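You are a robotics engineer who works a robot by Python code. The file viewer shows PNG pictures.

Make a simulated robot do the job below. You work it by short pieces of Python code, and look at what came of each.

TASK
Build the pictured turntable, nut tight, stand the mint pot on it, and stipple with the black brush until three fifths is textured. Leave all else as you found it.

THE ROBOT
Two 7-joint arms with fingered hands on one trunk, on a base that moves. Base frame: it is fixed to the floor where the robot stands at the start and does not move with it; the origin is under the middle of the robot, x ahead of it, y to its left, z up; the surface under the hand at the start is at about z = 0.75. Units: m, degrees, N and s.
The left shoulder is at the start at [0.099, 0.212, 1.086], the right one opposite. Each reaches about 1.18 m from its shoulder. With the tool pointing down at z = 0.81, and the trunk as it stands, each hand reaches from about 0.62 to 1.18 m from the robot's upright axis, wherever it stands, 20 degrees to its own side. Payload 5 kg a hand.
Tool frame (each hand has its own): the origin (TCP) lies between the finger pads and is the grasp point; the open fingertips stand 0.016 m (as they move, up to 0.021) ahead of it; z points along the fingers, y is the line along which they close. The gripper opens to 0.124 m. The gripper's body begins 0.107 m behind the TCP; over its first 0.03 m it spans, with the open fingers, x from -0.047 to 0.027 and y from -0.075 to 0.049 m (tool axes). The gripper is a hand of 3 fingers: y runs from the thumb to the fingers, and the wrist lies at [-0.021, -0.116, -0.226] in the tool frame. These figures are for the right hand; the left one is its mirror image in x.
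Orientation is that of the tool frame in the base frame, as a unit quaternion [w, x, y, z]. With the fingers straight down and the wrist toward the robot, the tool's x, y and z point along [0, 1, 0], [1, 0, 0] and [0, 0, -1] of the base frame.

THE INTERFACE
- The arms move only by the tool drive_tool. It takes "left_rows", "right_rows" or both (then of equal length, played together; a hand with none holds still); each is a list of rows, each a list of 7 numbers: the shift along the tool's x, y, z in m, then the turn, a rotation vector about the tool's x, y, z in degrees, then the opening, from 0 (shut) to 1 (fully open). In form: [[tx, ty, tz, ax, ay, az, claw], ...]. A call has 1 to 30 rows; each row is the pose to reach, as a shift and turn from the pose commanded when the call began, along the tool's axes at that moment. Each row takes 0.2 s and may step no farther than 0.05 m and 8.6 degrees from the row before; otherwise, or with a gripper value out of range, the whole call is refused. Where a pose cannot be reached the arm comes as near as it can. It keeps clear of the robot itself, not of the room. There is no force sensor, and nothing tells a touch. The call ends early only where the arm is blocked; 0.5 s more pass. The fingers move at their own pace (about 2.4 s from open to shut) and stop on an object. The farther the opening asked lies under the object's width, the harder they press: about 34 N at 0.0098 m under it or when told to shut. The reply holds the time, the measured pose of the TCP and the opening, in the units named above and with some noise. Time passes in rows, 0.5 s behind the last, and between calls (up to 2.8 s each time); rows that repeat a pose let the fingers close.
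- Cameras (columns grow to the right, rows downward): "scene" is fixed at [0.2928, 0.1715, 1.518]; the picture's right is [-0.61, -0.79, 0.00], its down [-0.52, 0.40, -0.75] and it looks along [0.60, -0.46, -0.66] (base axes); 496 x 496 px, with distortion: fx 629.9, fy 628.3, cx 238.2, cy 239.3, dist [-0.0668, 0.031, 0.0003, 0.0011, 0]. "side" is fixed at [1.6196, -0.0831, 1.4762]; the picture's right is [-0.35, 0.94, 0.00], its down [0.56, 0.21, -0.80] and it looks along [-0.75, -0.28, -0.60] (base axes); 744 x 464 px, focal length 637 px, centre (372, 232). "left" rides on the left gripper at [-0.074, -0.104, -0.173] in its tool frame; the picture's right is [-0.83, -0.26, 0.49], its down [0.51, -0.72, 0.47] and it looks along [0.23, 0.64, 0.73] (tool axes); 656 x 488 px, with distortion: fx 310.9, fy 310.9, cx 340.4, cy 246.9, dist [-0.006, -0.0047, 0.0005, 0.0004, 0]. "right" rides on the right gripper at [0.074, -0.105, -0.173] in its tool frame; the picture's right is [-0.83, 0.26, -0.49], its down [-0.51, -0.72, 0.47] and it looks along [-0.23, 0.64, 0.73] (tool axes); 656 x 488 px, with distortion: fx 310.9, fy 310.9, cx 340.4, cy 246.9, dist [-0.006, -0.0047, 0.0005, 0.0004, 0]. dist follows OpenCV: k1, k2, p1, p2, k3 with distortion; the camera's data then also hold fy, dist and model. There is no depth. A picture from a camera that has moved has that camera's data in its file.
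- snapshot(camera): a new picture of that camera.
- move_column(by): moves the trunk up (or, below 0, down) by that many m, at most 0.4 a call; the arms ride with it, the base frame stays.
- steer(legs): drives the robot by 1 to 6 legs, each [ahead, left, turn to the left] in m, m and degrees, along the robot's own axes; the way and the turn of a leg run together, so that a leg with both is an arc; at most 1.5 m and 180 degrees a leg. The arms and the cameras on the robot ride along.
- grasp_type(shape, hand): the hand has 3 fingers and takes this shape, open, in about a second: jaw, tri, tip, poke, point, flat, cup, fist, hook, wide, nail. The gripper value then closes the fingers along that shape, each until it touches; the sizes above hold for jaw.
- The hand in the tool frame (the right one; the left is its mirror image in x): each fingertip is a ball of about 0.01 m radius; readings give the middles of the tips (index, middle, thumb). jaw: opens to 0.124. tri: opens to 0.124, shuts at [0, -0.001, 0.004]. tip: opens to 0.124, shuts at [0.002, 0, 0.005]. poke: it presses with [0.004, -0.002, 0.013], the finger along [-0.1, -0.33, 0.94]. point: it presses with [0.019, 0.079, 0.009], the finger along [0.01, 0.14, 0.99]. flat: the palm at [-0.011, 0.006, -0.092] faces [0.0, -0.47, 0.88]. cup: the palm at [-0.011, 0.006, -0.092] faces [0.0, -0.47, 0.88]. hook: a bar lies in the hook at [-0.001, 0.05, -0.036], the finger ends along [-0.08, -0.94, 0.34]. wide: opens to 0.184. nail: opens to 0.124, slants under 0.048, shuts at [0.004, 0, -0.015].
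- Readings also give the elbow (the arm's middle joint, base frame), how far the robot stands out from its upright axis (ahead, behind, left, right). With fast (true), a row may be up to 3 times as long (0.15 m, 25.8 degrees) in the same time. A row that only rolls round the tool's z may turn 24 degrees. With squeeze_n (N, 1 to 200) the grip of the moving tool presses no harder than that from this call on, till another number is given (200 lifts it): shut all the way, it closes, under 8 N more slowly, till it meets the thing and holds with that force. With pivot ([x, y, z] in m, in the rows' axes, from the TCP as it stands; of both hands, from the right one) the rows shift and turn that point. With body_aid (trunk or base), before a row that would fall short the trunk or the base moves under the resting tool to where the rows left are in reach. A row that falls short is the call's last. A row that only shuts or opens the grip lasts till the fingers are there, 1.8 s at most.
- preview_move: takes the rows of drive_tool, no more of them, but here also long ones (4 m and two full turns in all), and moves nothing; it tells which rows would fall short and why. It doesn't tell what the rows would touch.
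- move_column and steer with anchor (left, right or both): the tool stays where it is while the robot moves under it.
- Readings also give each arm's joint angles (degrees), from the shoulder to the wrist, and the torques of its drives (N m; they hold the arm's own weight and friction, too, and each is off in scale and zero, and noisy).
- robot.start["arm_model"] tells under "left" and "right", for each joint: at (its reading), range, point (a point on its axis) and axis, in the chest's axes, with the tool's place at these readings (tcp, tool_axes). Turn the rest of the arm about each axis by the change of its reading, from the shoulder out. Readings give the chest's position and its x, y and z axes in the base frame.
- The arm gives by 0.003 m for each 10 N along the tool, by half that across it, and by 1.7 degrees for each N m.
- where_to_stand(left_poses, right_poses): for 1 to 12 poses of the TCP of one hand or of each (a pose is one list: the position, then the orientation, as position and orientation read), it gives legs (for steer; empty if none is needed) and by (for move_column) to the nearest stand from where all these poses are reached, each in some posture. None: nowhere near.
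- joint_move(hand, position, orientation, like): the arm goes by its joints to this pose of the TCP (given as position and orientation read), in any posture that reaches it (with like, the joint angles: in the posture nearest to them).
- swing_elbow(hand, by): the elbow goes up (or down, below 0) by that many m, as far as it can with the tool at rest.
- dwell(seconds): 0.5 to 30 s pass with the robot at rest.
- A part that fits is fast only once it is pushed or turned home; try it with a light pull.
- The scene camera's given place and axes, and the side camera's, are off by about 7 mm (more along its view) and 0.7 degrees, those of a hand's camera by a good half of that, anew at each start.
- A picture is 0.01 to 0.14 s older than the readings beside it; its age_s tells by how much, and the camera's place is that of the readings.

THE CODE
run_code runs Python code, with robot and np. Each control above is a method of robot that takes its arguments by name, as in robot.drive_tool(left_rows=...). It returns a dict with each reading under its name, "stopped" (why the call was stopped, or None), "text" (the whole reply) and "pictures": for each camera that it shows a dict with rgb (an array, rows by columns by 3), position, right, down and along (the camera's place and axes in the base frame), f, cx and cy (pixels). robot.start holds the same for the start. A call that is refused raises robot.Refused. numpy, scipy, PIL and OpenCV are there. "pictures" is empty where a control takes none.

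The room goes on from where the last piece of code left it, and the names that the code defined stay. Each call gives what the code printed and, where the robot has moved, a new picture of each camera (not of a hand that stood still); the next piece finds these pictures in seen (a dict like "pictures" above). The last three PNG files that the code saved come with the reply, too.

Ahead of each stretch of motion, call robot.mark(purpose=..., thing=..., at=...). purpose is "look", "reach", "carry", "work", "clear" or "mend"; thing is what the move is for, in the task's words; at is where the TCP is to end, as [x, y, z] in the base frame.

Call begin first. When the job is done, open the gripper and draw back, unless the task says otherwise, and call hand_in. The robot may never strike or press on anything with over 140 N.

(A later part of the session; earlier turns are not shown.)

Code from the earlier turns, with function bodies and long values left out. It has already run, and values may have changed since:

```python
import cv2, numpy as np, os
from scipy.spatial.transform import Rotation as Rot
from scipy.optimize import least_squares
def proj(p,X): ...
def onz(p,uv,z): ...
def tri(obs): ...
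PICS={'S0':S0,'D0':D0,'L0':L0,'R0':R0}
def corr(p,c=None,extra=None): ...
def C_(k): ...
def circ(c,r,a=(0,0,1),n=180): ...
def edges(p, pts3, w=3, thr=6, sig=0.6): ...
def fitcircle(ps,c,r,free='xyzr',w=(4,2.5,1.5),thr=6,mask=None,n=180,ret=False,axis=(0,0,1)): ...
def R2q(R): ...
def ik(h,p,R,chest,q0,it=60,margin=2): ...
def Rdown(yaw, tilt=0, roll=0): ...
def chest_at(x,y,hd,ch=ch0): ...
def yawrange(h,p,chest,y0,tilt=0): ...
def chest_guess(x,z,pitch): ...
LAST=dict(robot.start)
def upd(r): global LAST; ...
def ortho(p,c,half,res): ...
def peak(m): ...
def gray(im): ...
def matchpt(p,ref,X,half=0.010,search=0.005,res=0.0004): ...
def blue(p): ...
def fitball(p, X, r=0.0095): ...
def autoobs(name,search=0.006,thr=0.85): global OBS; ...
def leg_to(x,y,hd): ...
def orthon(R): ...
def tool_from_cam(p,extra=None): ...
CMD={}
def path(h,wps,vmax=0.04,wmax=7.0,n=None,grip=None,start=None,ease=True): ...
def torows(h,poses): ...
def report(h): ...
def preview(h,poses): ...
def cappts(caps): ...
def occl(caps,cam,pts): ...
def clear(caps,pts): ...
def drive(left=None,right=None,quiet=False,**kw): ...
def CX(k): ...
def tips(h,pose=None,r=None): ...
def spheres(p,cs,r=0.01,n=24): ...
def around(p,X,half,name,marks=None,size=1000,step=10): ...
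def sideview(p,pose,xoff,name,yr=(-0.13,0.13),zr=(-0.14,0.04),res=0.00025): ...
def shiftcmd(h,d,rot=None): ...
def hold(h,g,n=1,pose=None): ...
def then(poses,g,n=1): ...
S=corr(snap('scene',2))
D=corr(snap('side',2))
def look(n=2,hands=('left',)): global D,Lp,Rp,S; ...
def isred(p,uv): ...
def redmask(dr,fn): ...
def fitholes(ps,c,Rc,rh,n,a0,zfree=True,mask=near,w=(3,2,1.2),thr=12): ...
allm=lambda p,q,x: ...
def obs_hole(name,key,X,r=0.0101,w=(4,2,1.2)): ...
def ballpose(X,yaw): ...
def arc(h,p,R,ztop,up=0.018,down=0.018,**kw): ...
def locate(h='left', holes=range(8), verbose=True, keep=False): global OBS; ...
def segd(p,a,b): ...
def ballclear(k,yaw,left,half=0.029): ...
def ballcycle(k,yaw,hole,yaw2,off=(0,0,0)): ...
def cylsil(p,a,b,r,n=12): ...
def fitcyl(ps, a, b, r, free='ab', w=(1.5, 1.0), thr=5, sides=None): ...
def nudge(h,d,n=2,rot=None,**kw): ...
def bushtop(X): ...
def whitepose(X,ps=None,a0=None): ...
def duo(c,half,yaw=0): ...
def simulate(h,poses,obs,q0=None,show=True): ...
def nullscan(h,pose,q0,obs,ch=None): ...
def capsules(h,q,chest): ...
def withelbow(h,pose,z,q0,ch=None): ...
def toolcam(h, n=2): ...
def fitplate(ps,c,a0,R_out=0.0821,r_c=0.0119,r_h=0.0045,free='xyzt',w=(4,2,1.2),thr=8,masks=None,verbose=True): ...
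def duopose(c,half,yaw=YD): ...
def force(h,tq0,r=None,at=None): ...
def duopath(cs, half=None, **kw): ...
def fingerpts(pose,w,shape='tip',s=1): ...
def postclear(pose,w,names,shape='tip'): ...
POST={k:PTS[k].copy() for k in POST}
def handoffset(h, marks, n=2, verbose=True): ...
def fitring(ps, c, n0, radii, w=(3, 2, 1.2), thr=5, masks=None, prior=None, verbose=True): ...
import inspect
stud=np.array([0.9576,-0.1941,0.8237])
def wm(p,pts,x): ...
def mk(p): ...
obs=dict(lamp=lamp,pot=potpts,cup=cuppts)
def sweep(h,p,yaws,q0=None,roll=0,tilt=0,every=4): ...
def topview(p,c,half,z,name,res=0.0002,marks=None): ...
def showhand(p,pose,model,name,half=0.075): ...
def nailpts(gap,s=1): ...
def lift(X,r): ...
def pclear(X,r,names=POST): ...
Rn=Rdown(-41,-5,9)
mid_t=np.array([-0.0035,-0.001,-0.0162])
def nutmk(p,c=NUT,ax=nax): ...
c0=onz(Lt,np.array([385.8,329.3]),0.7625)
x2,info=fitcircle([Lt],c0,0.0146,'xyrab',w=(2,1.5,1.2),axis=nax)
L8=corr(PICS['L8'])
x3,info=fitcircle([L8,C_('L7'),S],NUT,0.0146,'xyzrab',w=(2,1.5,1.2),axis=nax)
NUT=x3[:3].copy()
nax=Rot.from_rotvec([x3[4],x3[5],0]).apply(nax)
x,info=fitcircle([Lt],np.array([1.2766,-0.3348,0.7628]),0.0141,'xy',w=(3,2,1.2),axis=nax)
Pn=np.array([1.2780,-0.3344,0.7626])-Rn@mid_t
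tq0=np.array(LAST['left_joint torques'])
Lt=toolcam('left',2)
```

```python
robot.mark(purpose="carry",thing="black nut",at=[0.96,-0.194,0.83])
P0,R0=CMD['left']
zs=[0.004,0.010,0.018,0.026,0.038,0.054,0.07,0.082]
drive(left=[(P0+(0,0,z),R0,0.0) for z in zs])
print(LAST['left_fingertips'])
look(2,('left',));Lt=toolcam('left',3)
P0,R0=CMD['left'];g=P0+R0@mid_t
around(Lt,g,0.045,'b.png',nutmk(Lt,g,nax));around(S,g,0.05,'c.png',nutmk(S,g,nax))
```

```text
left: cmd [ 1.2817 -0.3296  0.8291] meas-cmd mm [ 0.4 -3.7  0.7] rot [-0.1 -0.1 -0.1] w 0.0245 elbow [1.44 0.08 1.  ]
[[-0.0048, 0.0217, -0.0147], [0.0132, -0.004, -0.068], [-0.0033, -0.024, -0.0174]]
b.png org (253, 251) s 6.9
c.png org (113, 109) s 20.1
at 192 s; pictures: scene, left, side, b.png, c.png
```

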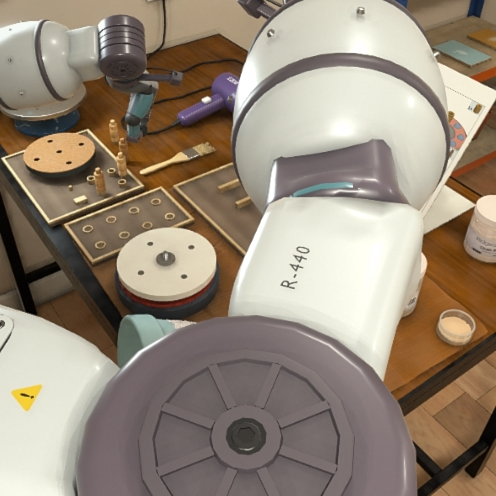

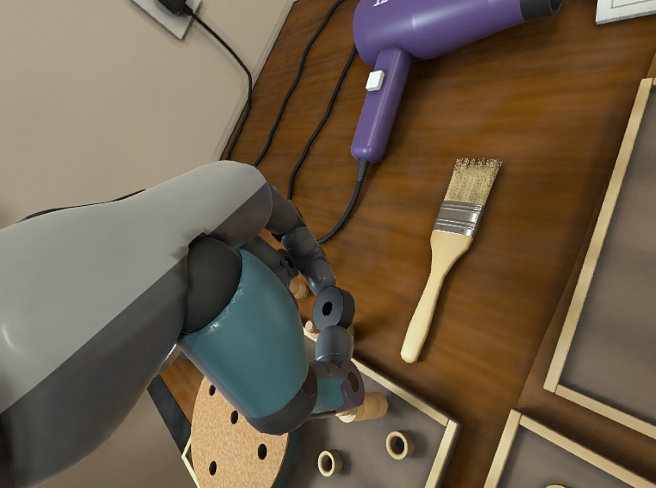

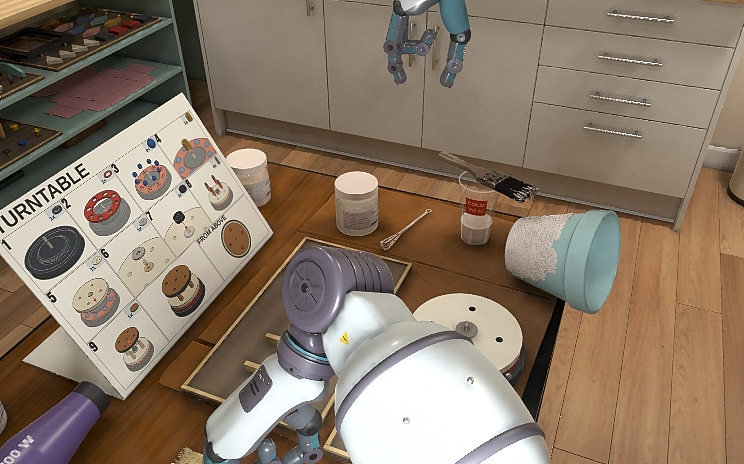

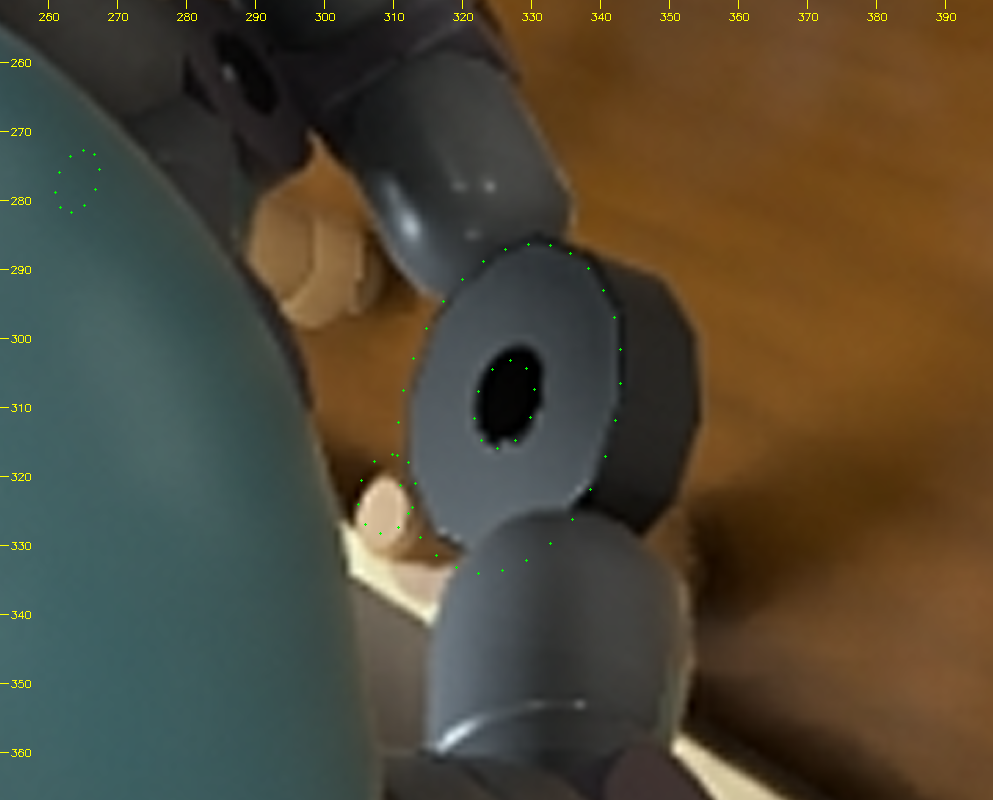

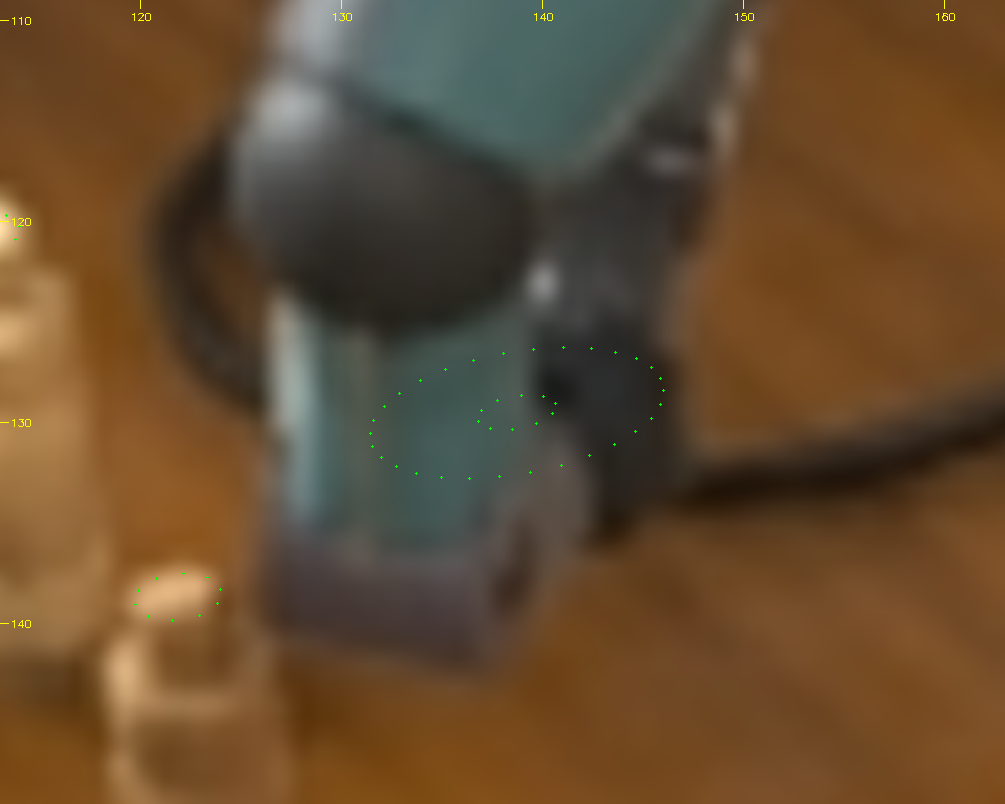

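```python
def nutfit(p,c,ax,r=0.0141,free='xyzab'):
    def m(p,pts,x):
        P0,R0=CMD['left'];t=(pts-P0)@R0;return t[:,1]>-0.0095
    x,info=fitcircle([p],c,r,free,w=(2.5,1.5,1.2),axis=ax,mask=m,thr=4)
    a=Rot.from_rotvec([x[4],x[5],0]).apply(ax) if 'a' in free else ax
    return x[:3],a,info
P0,R0=CMD['left']
c,a,info=nutfit(Lt,g,nax);print(c,a,info,(c-P0)@R0,a@R0)
xh,info=fitcircle([Lt],c,0.0045,'xyr',w=(2,1.2),axis=a);print(xh,info,(xh[:3]-P0)@R0)
xb=[]
for t in(0.010,0.011,0.012,0.013): xb.append(proj(Lt,circ(c-a*t,0.0141,a,n=24)))
around(Lt,g,0.03,'b.png',np.vstack([proj(Lt,circ(c,0.0141,a,n=48)),proj(Lt,circ(c,0.0045,a,n=16)),xb[0],xb[2]]))
```

```text
[ 1.281  -0.335   0.8408] [ 0.1454 -0.0026  0.9894] (124, 0.21) [-0.0025  0.002  -0.0124] [ 0.248   0.0248 -0.9684]
[ 1.2811 -0.3349  0.8408  0.0045] (180, 0.13) [-0.0024  0.002  -0.0124]
b.png org (277, 271) s 10.4
at 192 s; pictures: b.png
```

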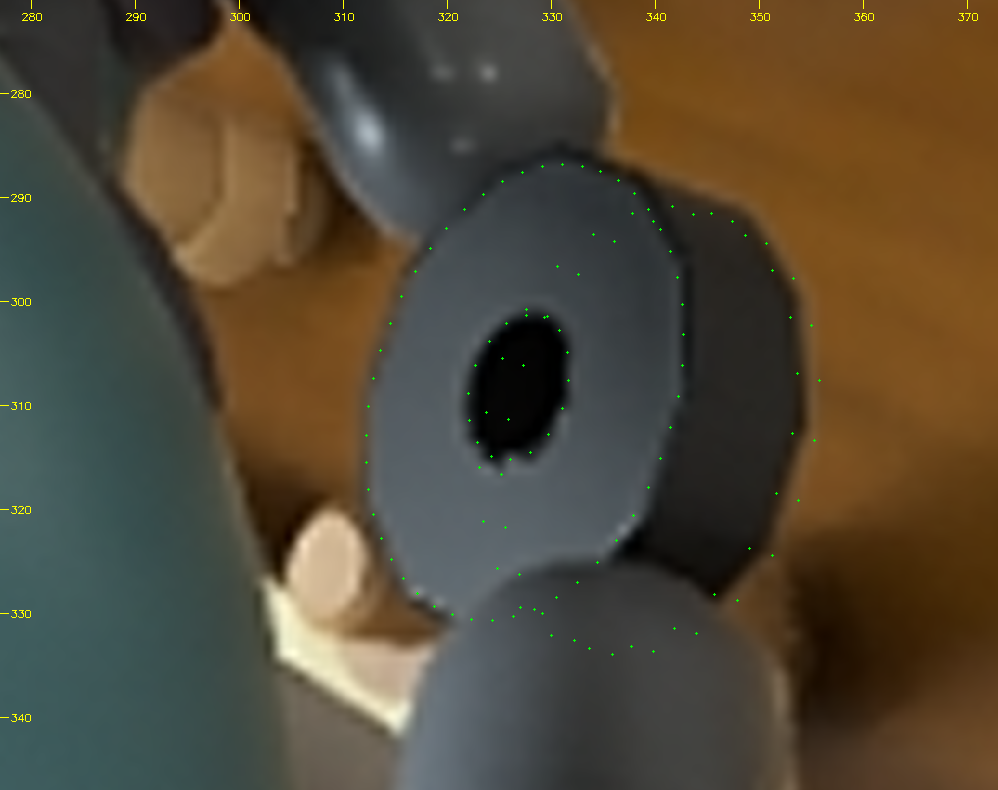

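```python
def nutfit2(ps,c,ax,th=0.011,r=0.0143,free=(0,1,2,3,4),w=(2,1.5,1.2),hole=True,vis=None):
    x=np.r_[c,0,0,r,th].astype(float);free=list(free);P0,R0=CMD['left']
    def cs(x):
        Rr=Rot.from_rotvec([x[3],x[4],0])
        u=Rr.apply(circ((0,0,0),1,ax,n=120));a=Rr.apply(ax)
        return [x[:3]+x[5]*u,x[:3]+x[5]*u-a*x[6],x[:3]+0.0045*u[::3]],u,a
    for ww in w:
        C,u,a=cs(x);E=[]
        for p in ps:
            v=p['position']-x[:3];v=v-a*(v@a);v/=np.linalg.norm(v);t=(C[0]-P0)@R0;tc=(x[:3]-P0)@R0
            free_=np.abs(t[:,0]-tc[0])>0.008
            ms=[free_&((u@v<-0.2)|(p['cam']=='left')),free_&(u@v>0.25),np.full(40,hole and p['cam']=='left')]
            if vis is not None: ms=[m&vis(p,Ci) for m,Ci in zip(ms,C)]
            for i in range(3):
                e,nn,ok=edges(p,C[i],ww,4);E.append((p,i,e,nn,ok&ms[i]))
        def f(y):
            xx=x.copy();xx[free]=y;C=cs(xx)[0];return np.concatenate([((proj(p,C[i])-e)*nn).sum(1)[ok] for p,i,e,nn,ok in E])
        s=least_squares(f,x[free],loss='cauchy',f_scale=0.4,x_scale=1e-3);x[free]=s.x
    return x[:3],cs(x)[2],x[5:],(len(s.fun),round(float(np.median(np.abs(s.fun))),2))
for fr in[(0,1,2,3,4,6),(0,1,3,4,5,6)]:
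  for dz in(0,0.003):
    v=Lt['position']-c;v/=np.linalg.norm(v)
    c2,a2,rt,info=nutfit2([Lt],c+v*dz,a,free=fr);print(((c2-P0)@R0).round(4),(a2@R0).round(3),rt,info)
```

```text
[-0.0026  0.002  -0.0126] [ 0.275 -0.001 -0.962] [0.0143 0.0108] (132, 0.16)
[-0.0026  0.002  -0.0126] [ 0.275 -0.001 -0.962] [0.0143 0.0108] (132, 0.16)
[-0.0025  0.0021 -0.0124] [ 0.273 -0.    -0.962] [0.0143 0.0108] (132, 0.16)
[-0.0036  0.0006 -0.0148] [ 0.276  0.001 -0.961] [0.0141 0.0106] (132, 0.15)
at 192 s; pictures: none, as the robot has not moved
```

```python
nt=np.array([-0.0036,0.0006,-0.0148]);na=np.array([0.275,0,-0.9614])
Rs=Rdown(-80,0,-16);print(Rs@na)
Ps=np.array([0.9576,-0.1941,0.8437])-Rs@nt
P0,R0=CMD['left']
go=path('left',[((1.22,-0.315,0.86),Rdown(-48,-4,4)),((1.02,-0.22,0.86),Rdown(-76,0,-13)),(Ps+(0,0,0.008),Rs),(Ps,Rs)],vmax=0.035)
simulate('left',go,obs);o=nailpts(0.025);print(len(go),min(min(pclear(p+o[:,:3]@R.T,o[:,3]).values()) for p,R,_ in go))
drive(left=go)
look(4,('left',));Lt=toolcam('left',3);P0,R0=CMD['left'];g=P0+R0@nt
def mk(p): return np.vstack([proj(p,circ(g,0.0142,(0,0,1),n=40)),proj(p,circ(g-(0,0,0.0107),0.0142,(0,0,1),n=40)),proj(p,circ(g,0.0045,(0,0,1),n=16)),proj(p,circ(stud,0.004,(0,0,1),n=8))])
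around(S,g,0.04,'a.png',mk(S));around(D,g,0.04,'b.png',mk(D));around(Lt,g,0.04,'c.png',mk(Lt))
```

```text
[0.5213 0.0919 0.8484]
left q [ 53.  29. -54. 119.  12. -85.  76.] err 0.0001 elbow [1.39 0.14 0.92] xmax 1.45 {'lamp': 0.081, 'pot': 0.106, 'cup': 0.224}
13 0.039699861884667974
left: cmd [ 0.9569 -0.1936  0.8285] meas-cmd mm [ 1.6 -3.8  0.3] rot [ 0.  -0.1 -0. ] w 0.0245 elbow [1.39 0.14 0.92]
a.png org (139, 222) s 20.1
b.png org (439, 288) s 17.7
c.png org (263, 257) s 7.9
at 195 s; pictures: scene, left, side, a.png, b.png, c.png
```

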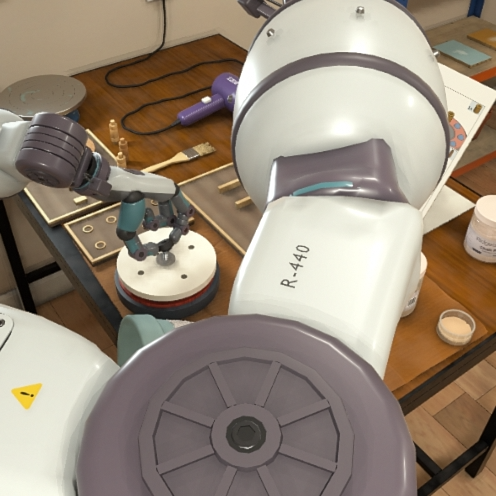

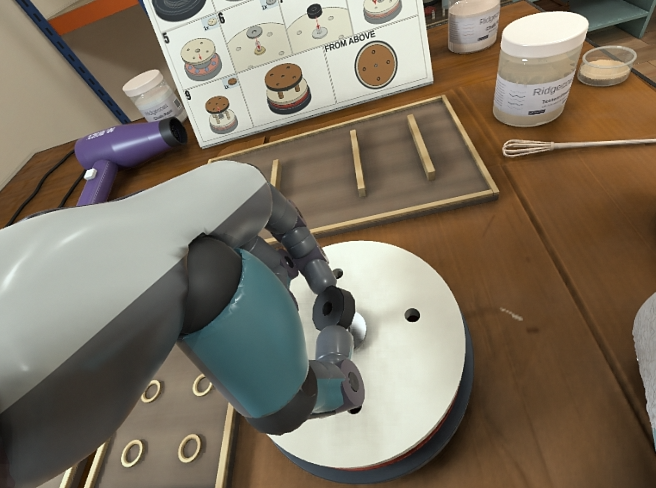

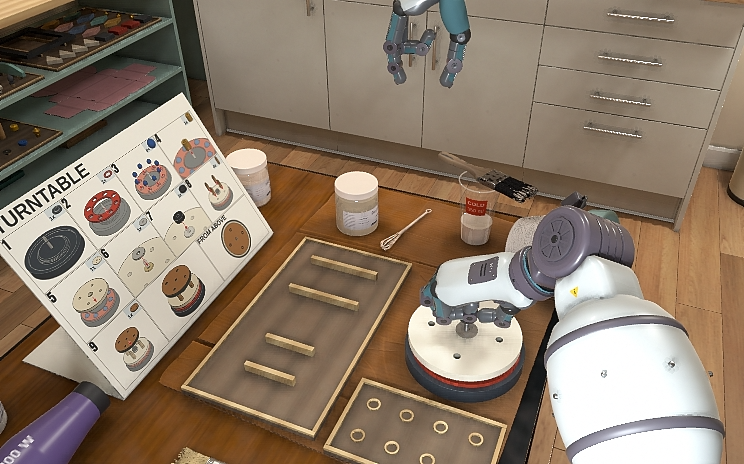

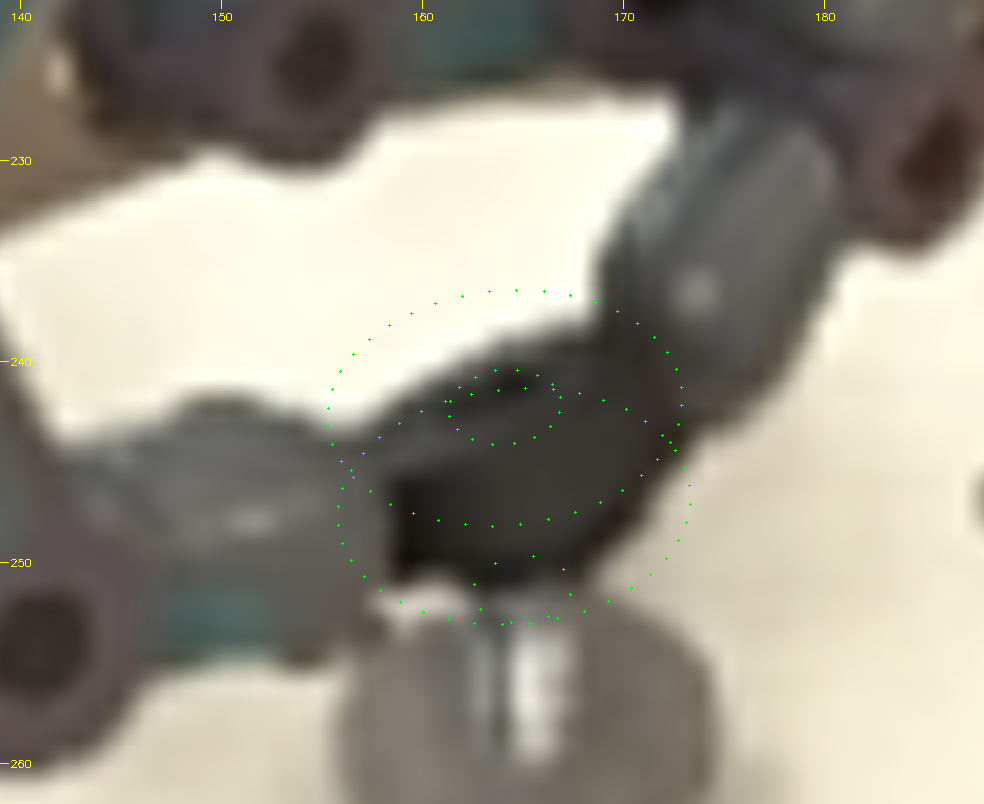

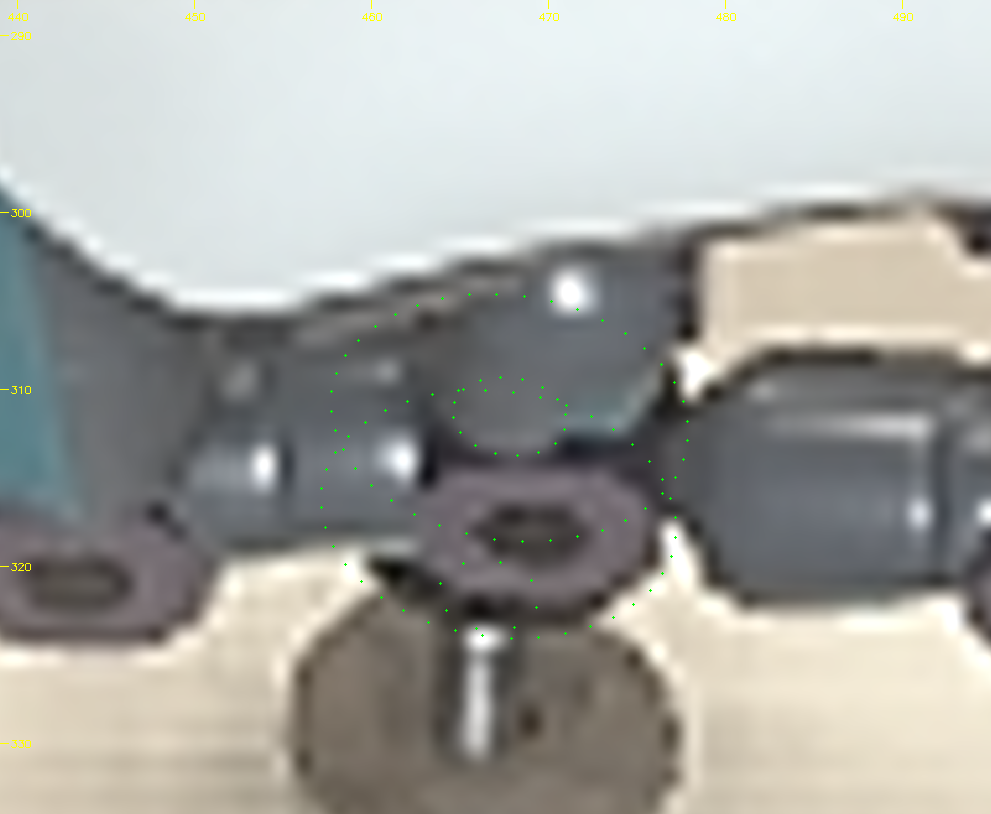

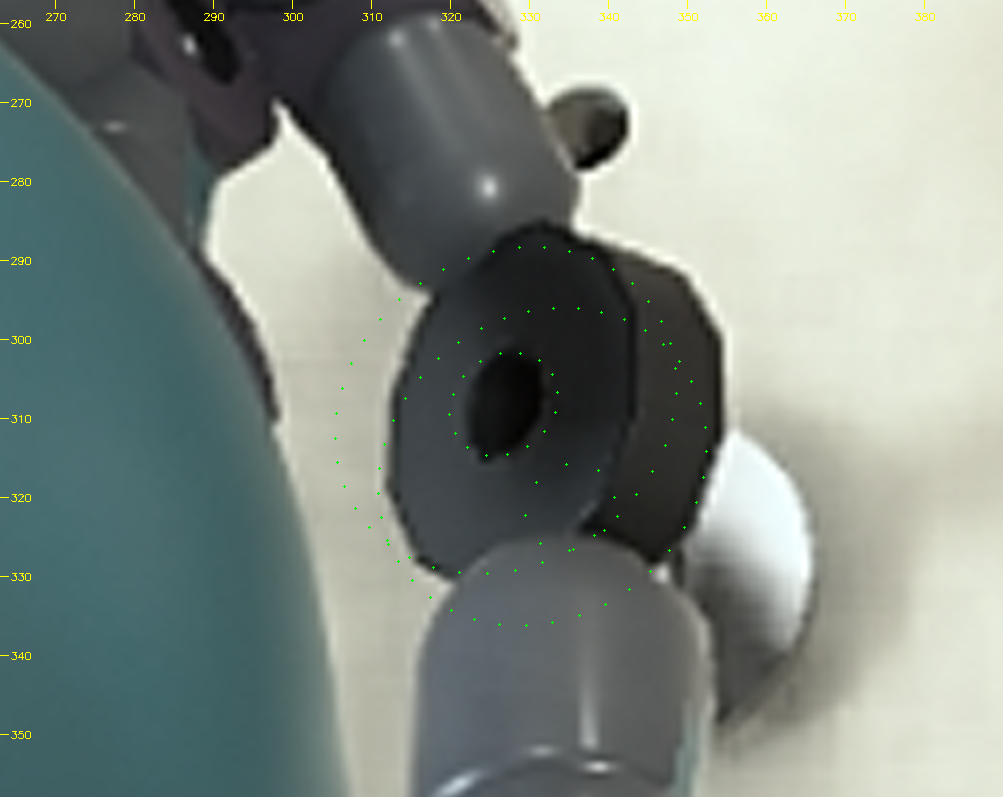

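```python
Rs=Rdown(-84,0,16);print(Rs@na)
def pivpath(h,tp,c1,R1,n=None,**kw):
    # the tool point tp goes straight to c1 while the tool turns to R1
    P0,R0=kw.pop('start',None) or CMD[h];c0=P0+R0@tp
    ps=path(h,[(np.array(c1),R1)],n=n,start=(c0,R0),**kw);return [(p-R@tp,R,g) for p,R,g in ps]
go=pivpath('left',nt,(0.9568,-0.1915,0.8417),Rs)
q=simulate('left',go,obs);print(len(go))
sweep('left',(0.9576,-0.1941,0.82),np.arange(-84,-345,-5),q,roll=16)
assert (Rs@na)[2]>0.999
drive(left=go)
look(4,('left',));Lt=toolcam('left',3);P0,R0=CMD['left'];g=P0+R0@nt
around(S,g,0.04,'a.png',mk(S));around(D,g,0.04,'b.png',mk(D));around(Lt,g,0.04,'c.png',mk(Lt))
```

```text
[-0.0006 -0.0001  1.    ]
left q [  66.   20.  -67.  111.    7. -110.   63.] err 0.0001 elbow [1.32 0.05 0.95] xmax 1.39 {'lamp': 0.177, 'pot': 0.074, 'cup': 0.137}
7
-84 [  66.   19.  -68.  110.    6. -109.   63.] e 0.0001 elb [1.32 0.05 0.95] wr [ 0.9  -0.08  1.04] {'lamp': 0.213, 'pot': 0.065, 'cup': 0.126}
-104 [ 67.  25. -70. 114.  11. -95.  51.] e 0.0000 elb [1.36 0.05 0.97] wr [ 0.95 -0.07  1.04] {'lamp': 0.161, 'pot': 0.072, 'cup': 0.172}
-124 [ 69.  31. -72. 116.  19. -80.  37.] e 0.0000 elb [1.41 0.06 1.  ] wr [ 0.99 -0.07  1.04] {'lamp': 0.111, 'pot': 0.107, 'cup': 0.188}
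-144 [ 73.  36. -75. 116.  30. -65.  20.] e 0.0000 elb [1.44 0.06 1.03] wr [ 1.03 -0.09  1.04] {'lamp': 0.067, 'pot': 0.121, 'cup': 0.179}
-164 [ 78.  39. -79. 114.  47. -52.  -3.] e 0.0000 elb [1.47 0.05 1.06] wr [ 1.06 -0.12  1.04] {'lamp': 0.039, 'pot': 0.102, 'cup': 0.173}
-184 [ 84.  40. -84. 109.  70. -45. -33.] e 0.0000 elb [1.47 0.03 1.1 ] wr [ 1.08 -0.16  1.04] {'lamp': 0.022, 'pot': 0.089, 'cup': 0.171}
-204 [ 86.  39. -85. 102.  92. -50. -65.] e 0.0000 elb [1.46 0.02 1.11] wr [ 1.08 -0.2   1.04] {'lamp': 0.029, 'pot': 0.083, 'cup': 0.177}
-224 [ 87.  35. -84.  95. 104. -62. -90.] e 0.0000 elb [ 1.43 -0.    1.11] wr [ 1.07 -0.24  1.04] {'lamp': 0.051, 'pot': 0.085, 'cup': 0.189}
-244 [  89.   30.  -84.   88.  109.  -75. -109.] e 0.0000 elb [ 1.4  -0.02  1.11] wr [ 1.05 -0.28  1.04] {'lamp': 0.083, 'pot': 0.091, 'cup': 0.209}
-264 [  91.   25.  -86.   82.  110.  -88. -125.] e 0.0000 elb [ 1.36 -0.04  1.12] wr [ 1.01 -0.3   1.04] {'lamp': 0.119, 'pot': 0.109, 'cup': 0.232}
-284 [  93.   20.  -89.   78.  109.  -98. -141.] e 0.0000 elb [ 1.32 -0.06  1.13] wr [ 0.97 -0.32  1.04] {'lamp': 0.153, 'pot': 0.132, 'cup': 0.24}
-304 [  95.   16.  -92.   75.  104. -106. -157.] e 0.0000 elb [ 1.29 -0.07  1.14] wr [ 0.93 -0.31  1.04] {'lamp': 0.18, 'pot': 0.147, 'cup': 0.22}
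-324 [  95.   14.  -93.   77.   95. -113. -170.] e 0.0098 elb [ 1.27 -0.08  1.14] wr [ 0.89 -0.29  1.05] {'lamp': 0.2, 'pot': 0.123, 'cup': 0.192}
-344 [  99.   13.  -99.   88.   90. -113. -170.] e 0.0706 elb [ 1.26 -0.09  1.16] wr [ 0.85 -0.21  1.06] {'lamp': 0.199, 'pot': 0.089, 'cup': 0.151}
left: cmd [ 0.9642 -0.1901  0.8285] meas-cmd mm [-1.1 -2.5 -0.3] rot [-0.   0.1 -0.1] w 0.0245 elbow [1.32 0.05 0.95]
a.png org (138, 224) s 20.1
b.png org (441, 290) s 17.7
c.png org (263, 257) s 7.9
at 197 s; pictures: scene, left, side, a.png, b.png, c.png
```

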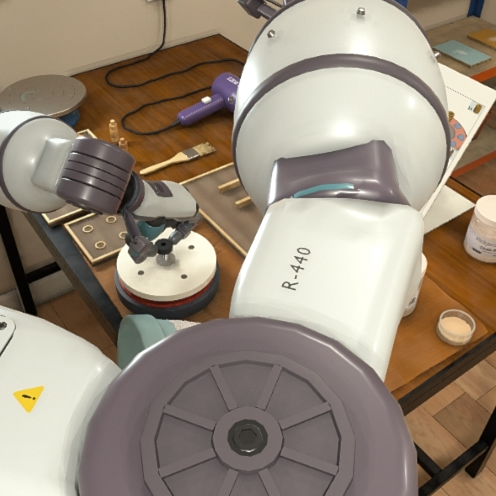

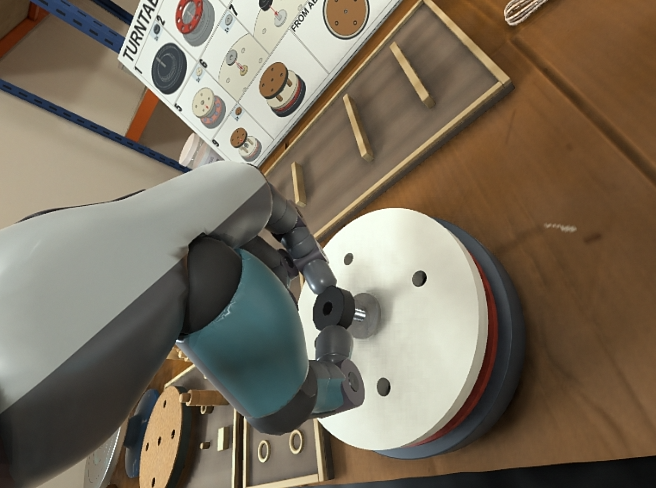

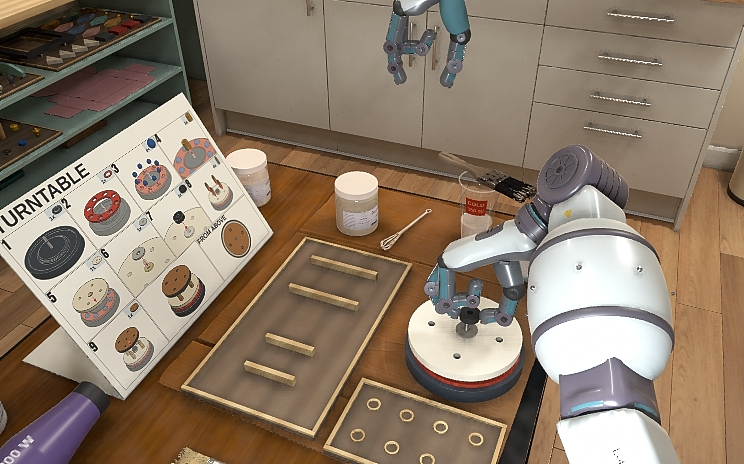

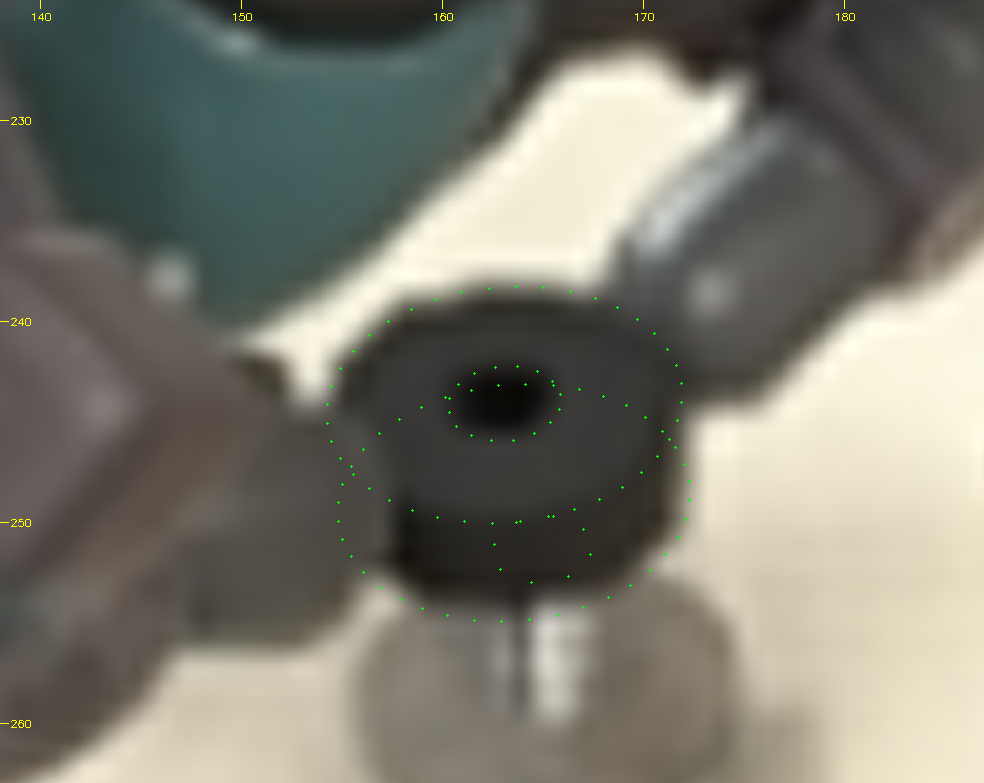

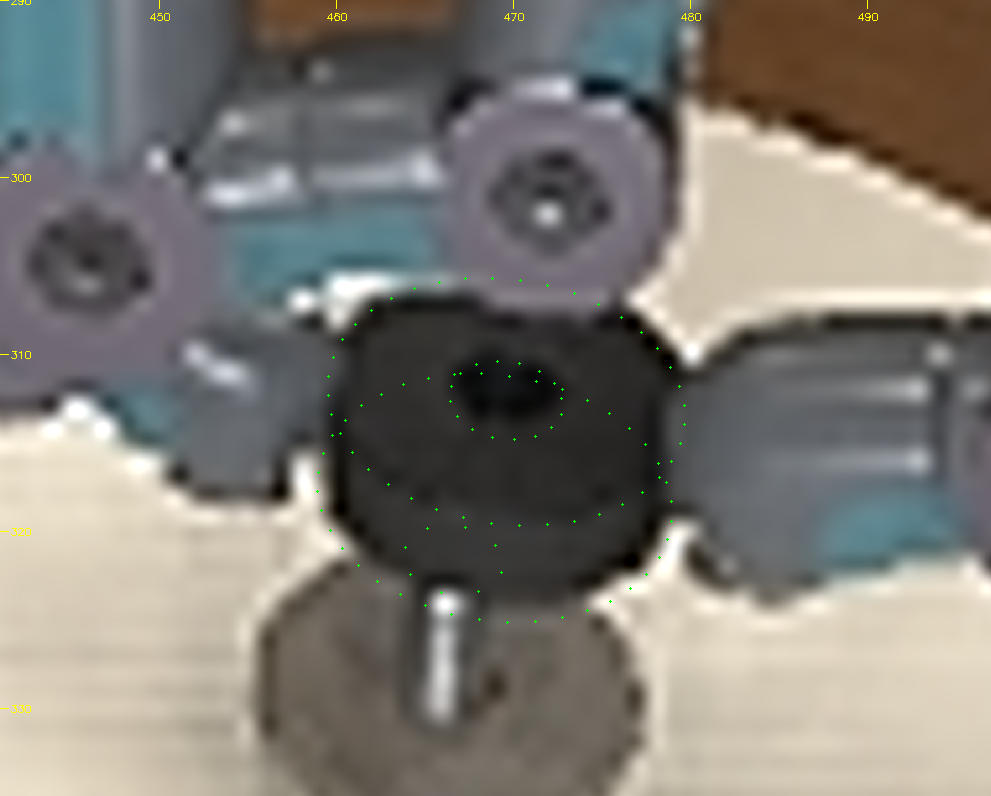

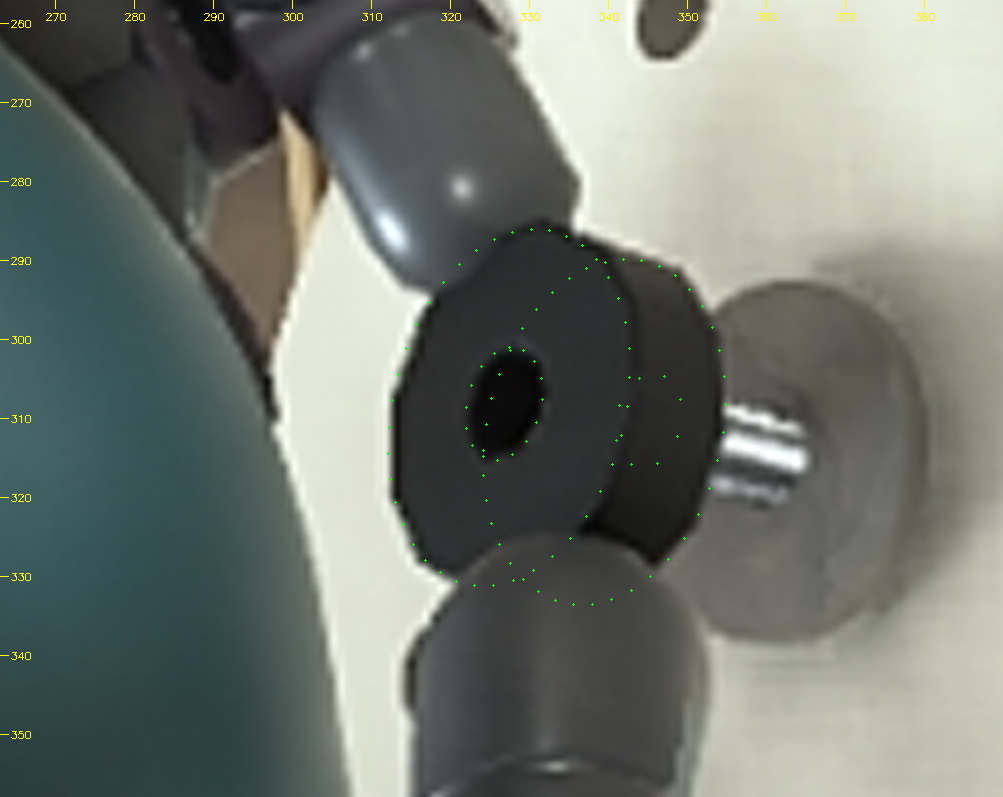

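```python
def nutSD(c,free=(0,1,2,5,6),ax=np.array([0,0,1.])):
    def vis(p,C):
        if p['cam']=='side':
            uv=proj(p,C);return ~((uv[:,1]<proj(p,c)[0,1]-1)&(uv[:,0]>proj(p,c)[0,0]-3))
        return np.ones(len(C),bool)
    return nutfit2([S,D],np.array(c),ax,th=0.0103,r=0.0139,free=free,w=(1.5,1.2,1.0),vis=vis)
print(nutSD(g));print(nutSD(g,(0,1,2)));print(nutSD(g,(0,1,2,3,4)))
def darkc(p,uv,rad=3.5,th=0.6):
    g_=p['rgb'].astype(float).mean(2);yy,xx=np.mgrid[:g_.shape[0],:g_.shape[1]]
    for i in range(3):
        m=np.hypot((xx-uv[0]),(yy-uv[1])*1.2)<rad;v=g_[m];w=np.clip(v.min()+th*(np.percentile(v,80)-v.min())-v,0,None);uv=np.array([(xx[m]*w).sum(),(yy[m]*w).sum()])/w.sum()
    return uv
u1=darkc(S,proj(S,g)[0],4);u2=darkc(D,proj(D,g)[0],4.5);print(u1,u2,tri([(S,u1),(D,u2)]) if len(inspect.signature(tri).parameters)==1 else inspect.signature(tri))
```

```text
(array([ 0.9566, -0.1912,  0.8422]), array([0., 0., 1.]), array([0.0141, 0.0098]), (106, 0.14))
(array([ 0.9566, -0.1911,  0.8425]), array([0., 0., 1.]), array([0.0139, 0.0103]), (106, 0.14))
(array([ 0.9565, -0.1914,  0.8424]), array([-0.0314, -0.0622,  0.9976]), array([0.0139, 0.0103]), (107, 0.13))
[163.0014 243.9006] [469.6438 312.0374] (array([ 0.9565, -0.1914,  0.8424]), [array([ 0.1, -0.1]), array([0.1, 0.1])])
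at 197 s; pictures: none, as the robot has not moved
```

```python
nudge('left',(0.0011,-0.0028,-0.0062),n=3)
look(4,('left',));g=np.array([0.9576,-0.1941,0.8361])
print(nutSD(g));u1=darkc(S,proj(S,g)[0],4);u2=darkc(D,proj(D,g)[0],4.5);print(tri([(S,u1),(D,u2)]))
around(S,g,0.03,'a.png',mk(S));around(D,g,0.03,'b.png',mk(D))
```

```text
left: cmd [ 0.9653 -0.1929  0.8223] meas-cmd mm [ 0.7 -3.9  1.4] rot [ 0.1  0.2 -0.1] w 0.0245 elbow [1.33 0.05 0.96]
(array([ 0.9579, -0.195 ,  0.8364]), array([0., 0., 1.]), array([0.0142, 0.0095]), (110, 0.08))
(array([ 0.9581, -0.1949,  0.8368]), [array([ 0.2, -0.1]), array([0.2, 0.1])])
a.png org (145, 230) s 27.0
b.png org (446, 298) s 23.7
at 198 s; pictures: scene, left, side, a.png, b.png
```

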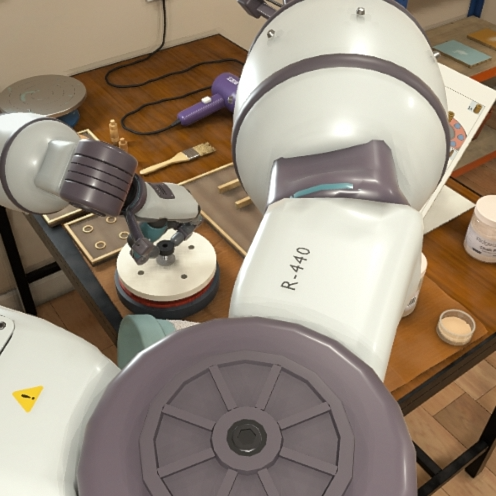

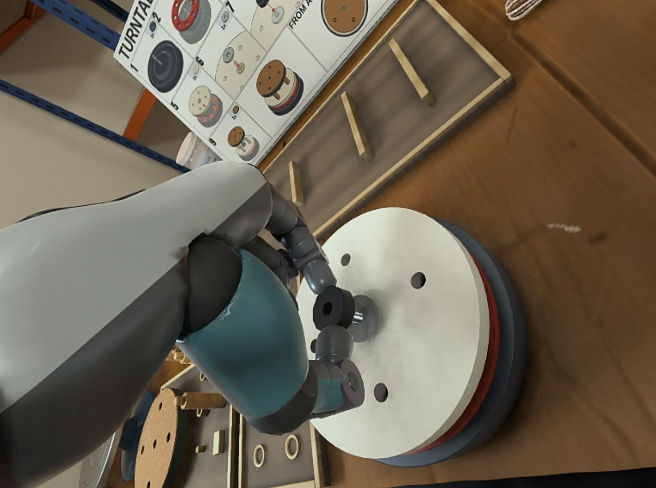

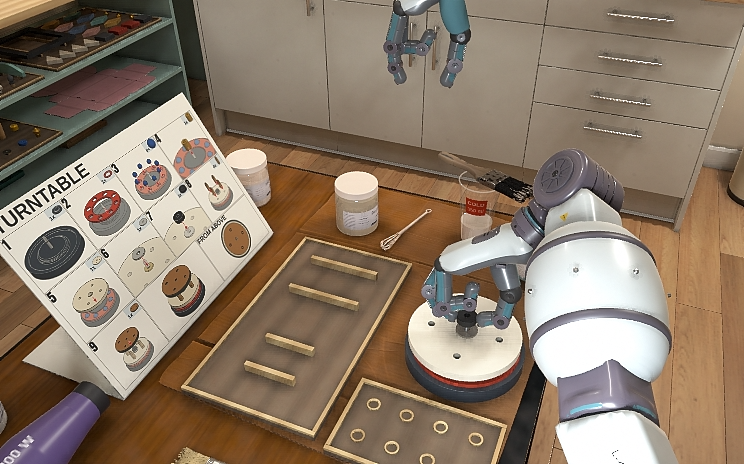

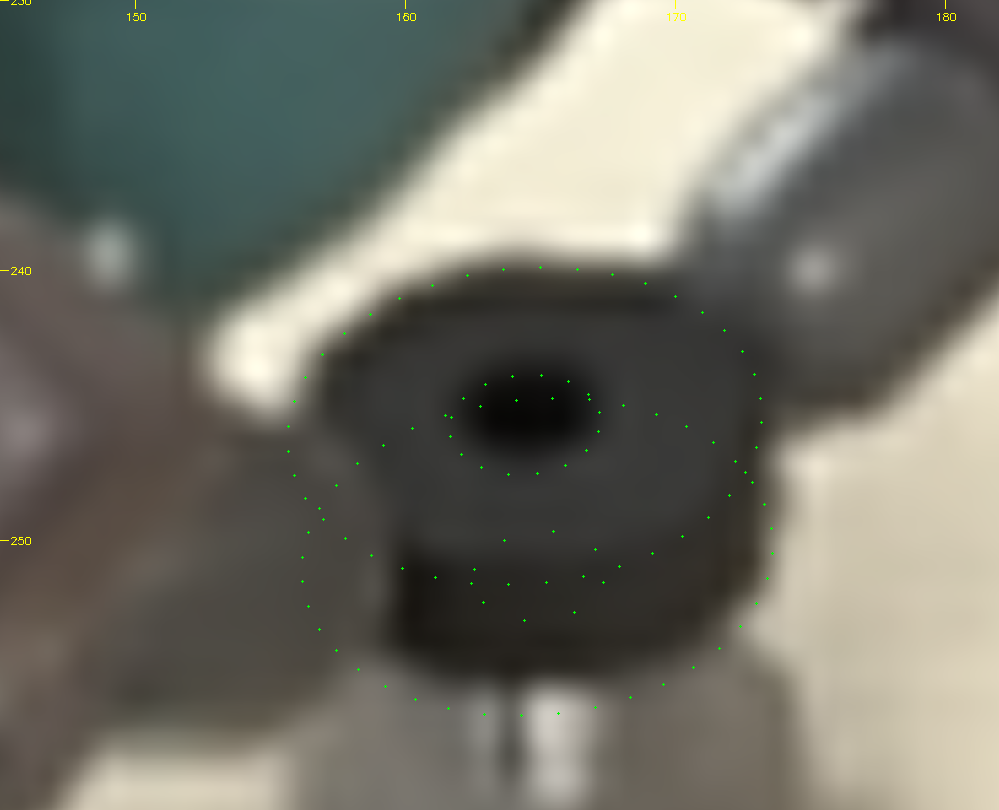

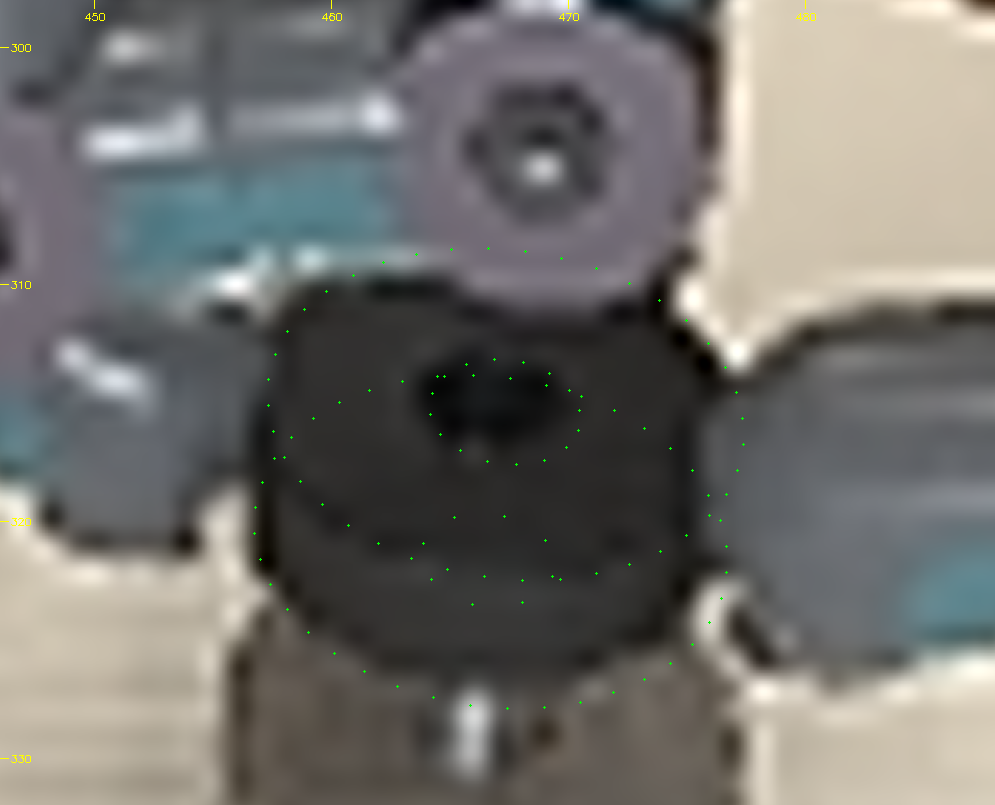

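```python
tq0=np.array(LAST['left_joint torques'])
P0,R0=CMD['left']
drive(left=path('left',[(P0+(-0.0003,0.0007,-0.0015),R0),(P0+(-0.0003,0.0007,-0.0058),R0)],n=4))
print(force('left',tq0),LAST['left_fingertips'])
look(4,('left',));g=np.array([0.9576,-0.1941,0.8315]);Lt=toolcam('left',3)
print(nutSD(g));u1=darkc(S,proj(S,g)[0],4);u2=darkc(D,proj(D,g)[0],4.5);print(tri([(S,u1),(D,u2)]))
P0,R0=CMD['left'];c2,a2,rt,info=nutfit2([Lt],P0+R0@nt,np.array([0,0,1.]),free=(0,1,3,4,5,6));print(((c2-P0)@R0).round(4),(a2@R0).round(3),rt,info)
around(S,g,0.03,'a.png',mk(S));around(D,g,0.03,'b.png',mk(D));around(Lt,g,0.03,'c.png')
```

```text
left: cmd [ 0.965  -0.1922  0.8165] meas-cmd mm [ 0.5 -1.9  0.5] rot [ 0.1  0.2 -0.1] w 0.0238 elbow [1.32 0.05 0.95]
[-0.1482  1.088   1.0049] [[-0.0047, 0.0209, -0.0151], [0.0139, -0.0034, -0.0684], [-0.0048, -0.0254, -0.0159]]
(array([ 0.9571, -0.1935,  0.8308]), array([0., 0., 1.]), array([0.0142, 0.01  ]), (108, 0.13))
(array([ 0.9572, -0.1935,  0.8305]), [array([ 0.1, -0. ]), array([0.1, 0.1])])
[-0.0046 -0.0004 -0.0151] [ 0.248 -0.007 -0.969] [0.0145 0.0097] (136, 0.2)
a.png org (146, 233) s 27.1
b.png org (446, 300) s 23.8
c.png org (276, 268) s 10.5
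at 199 s; pictures: scene, left, side, a.png, b.png, c.png
```

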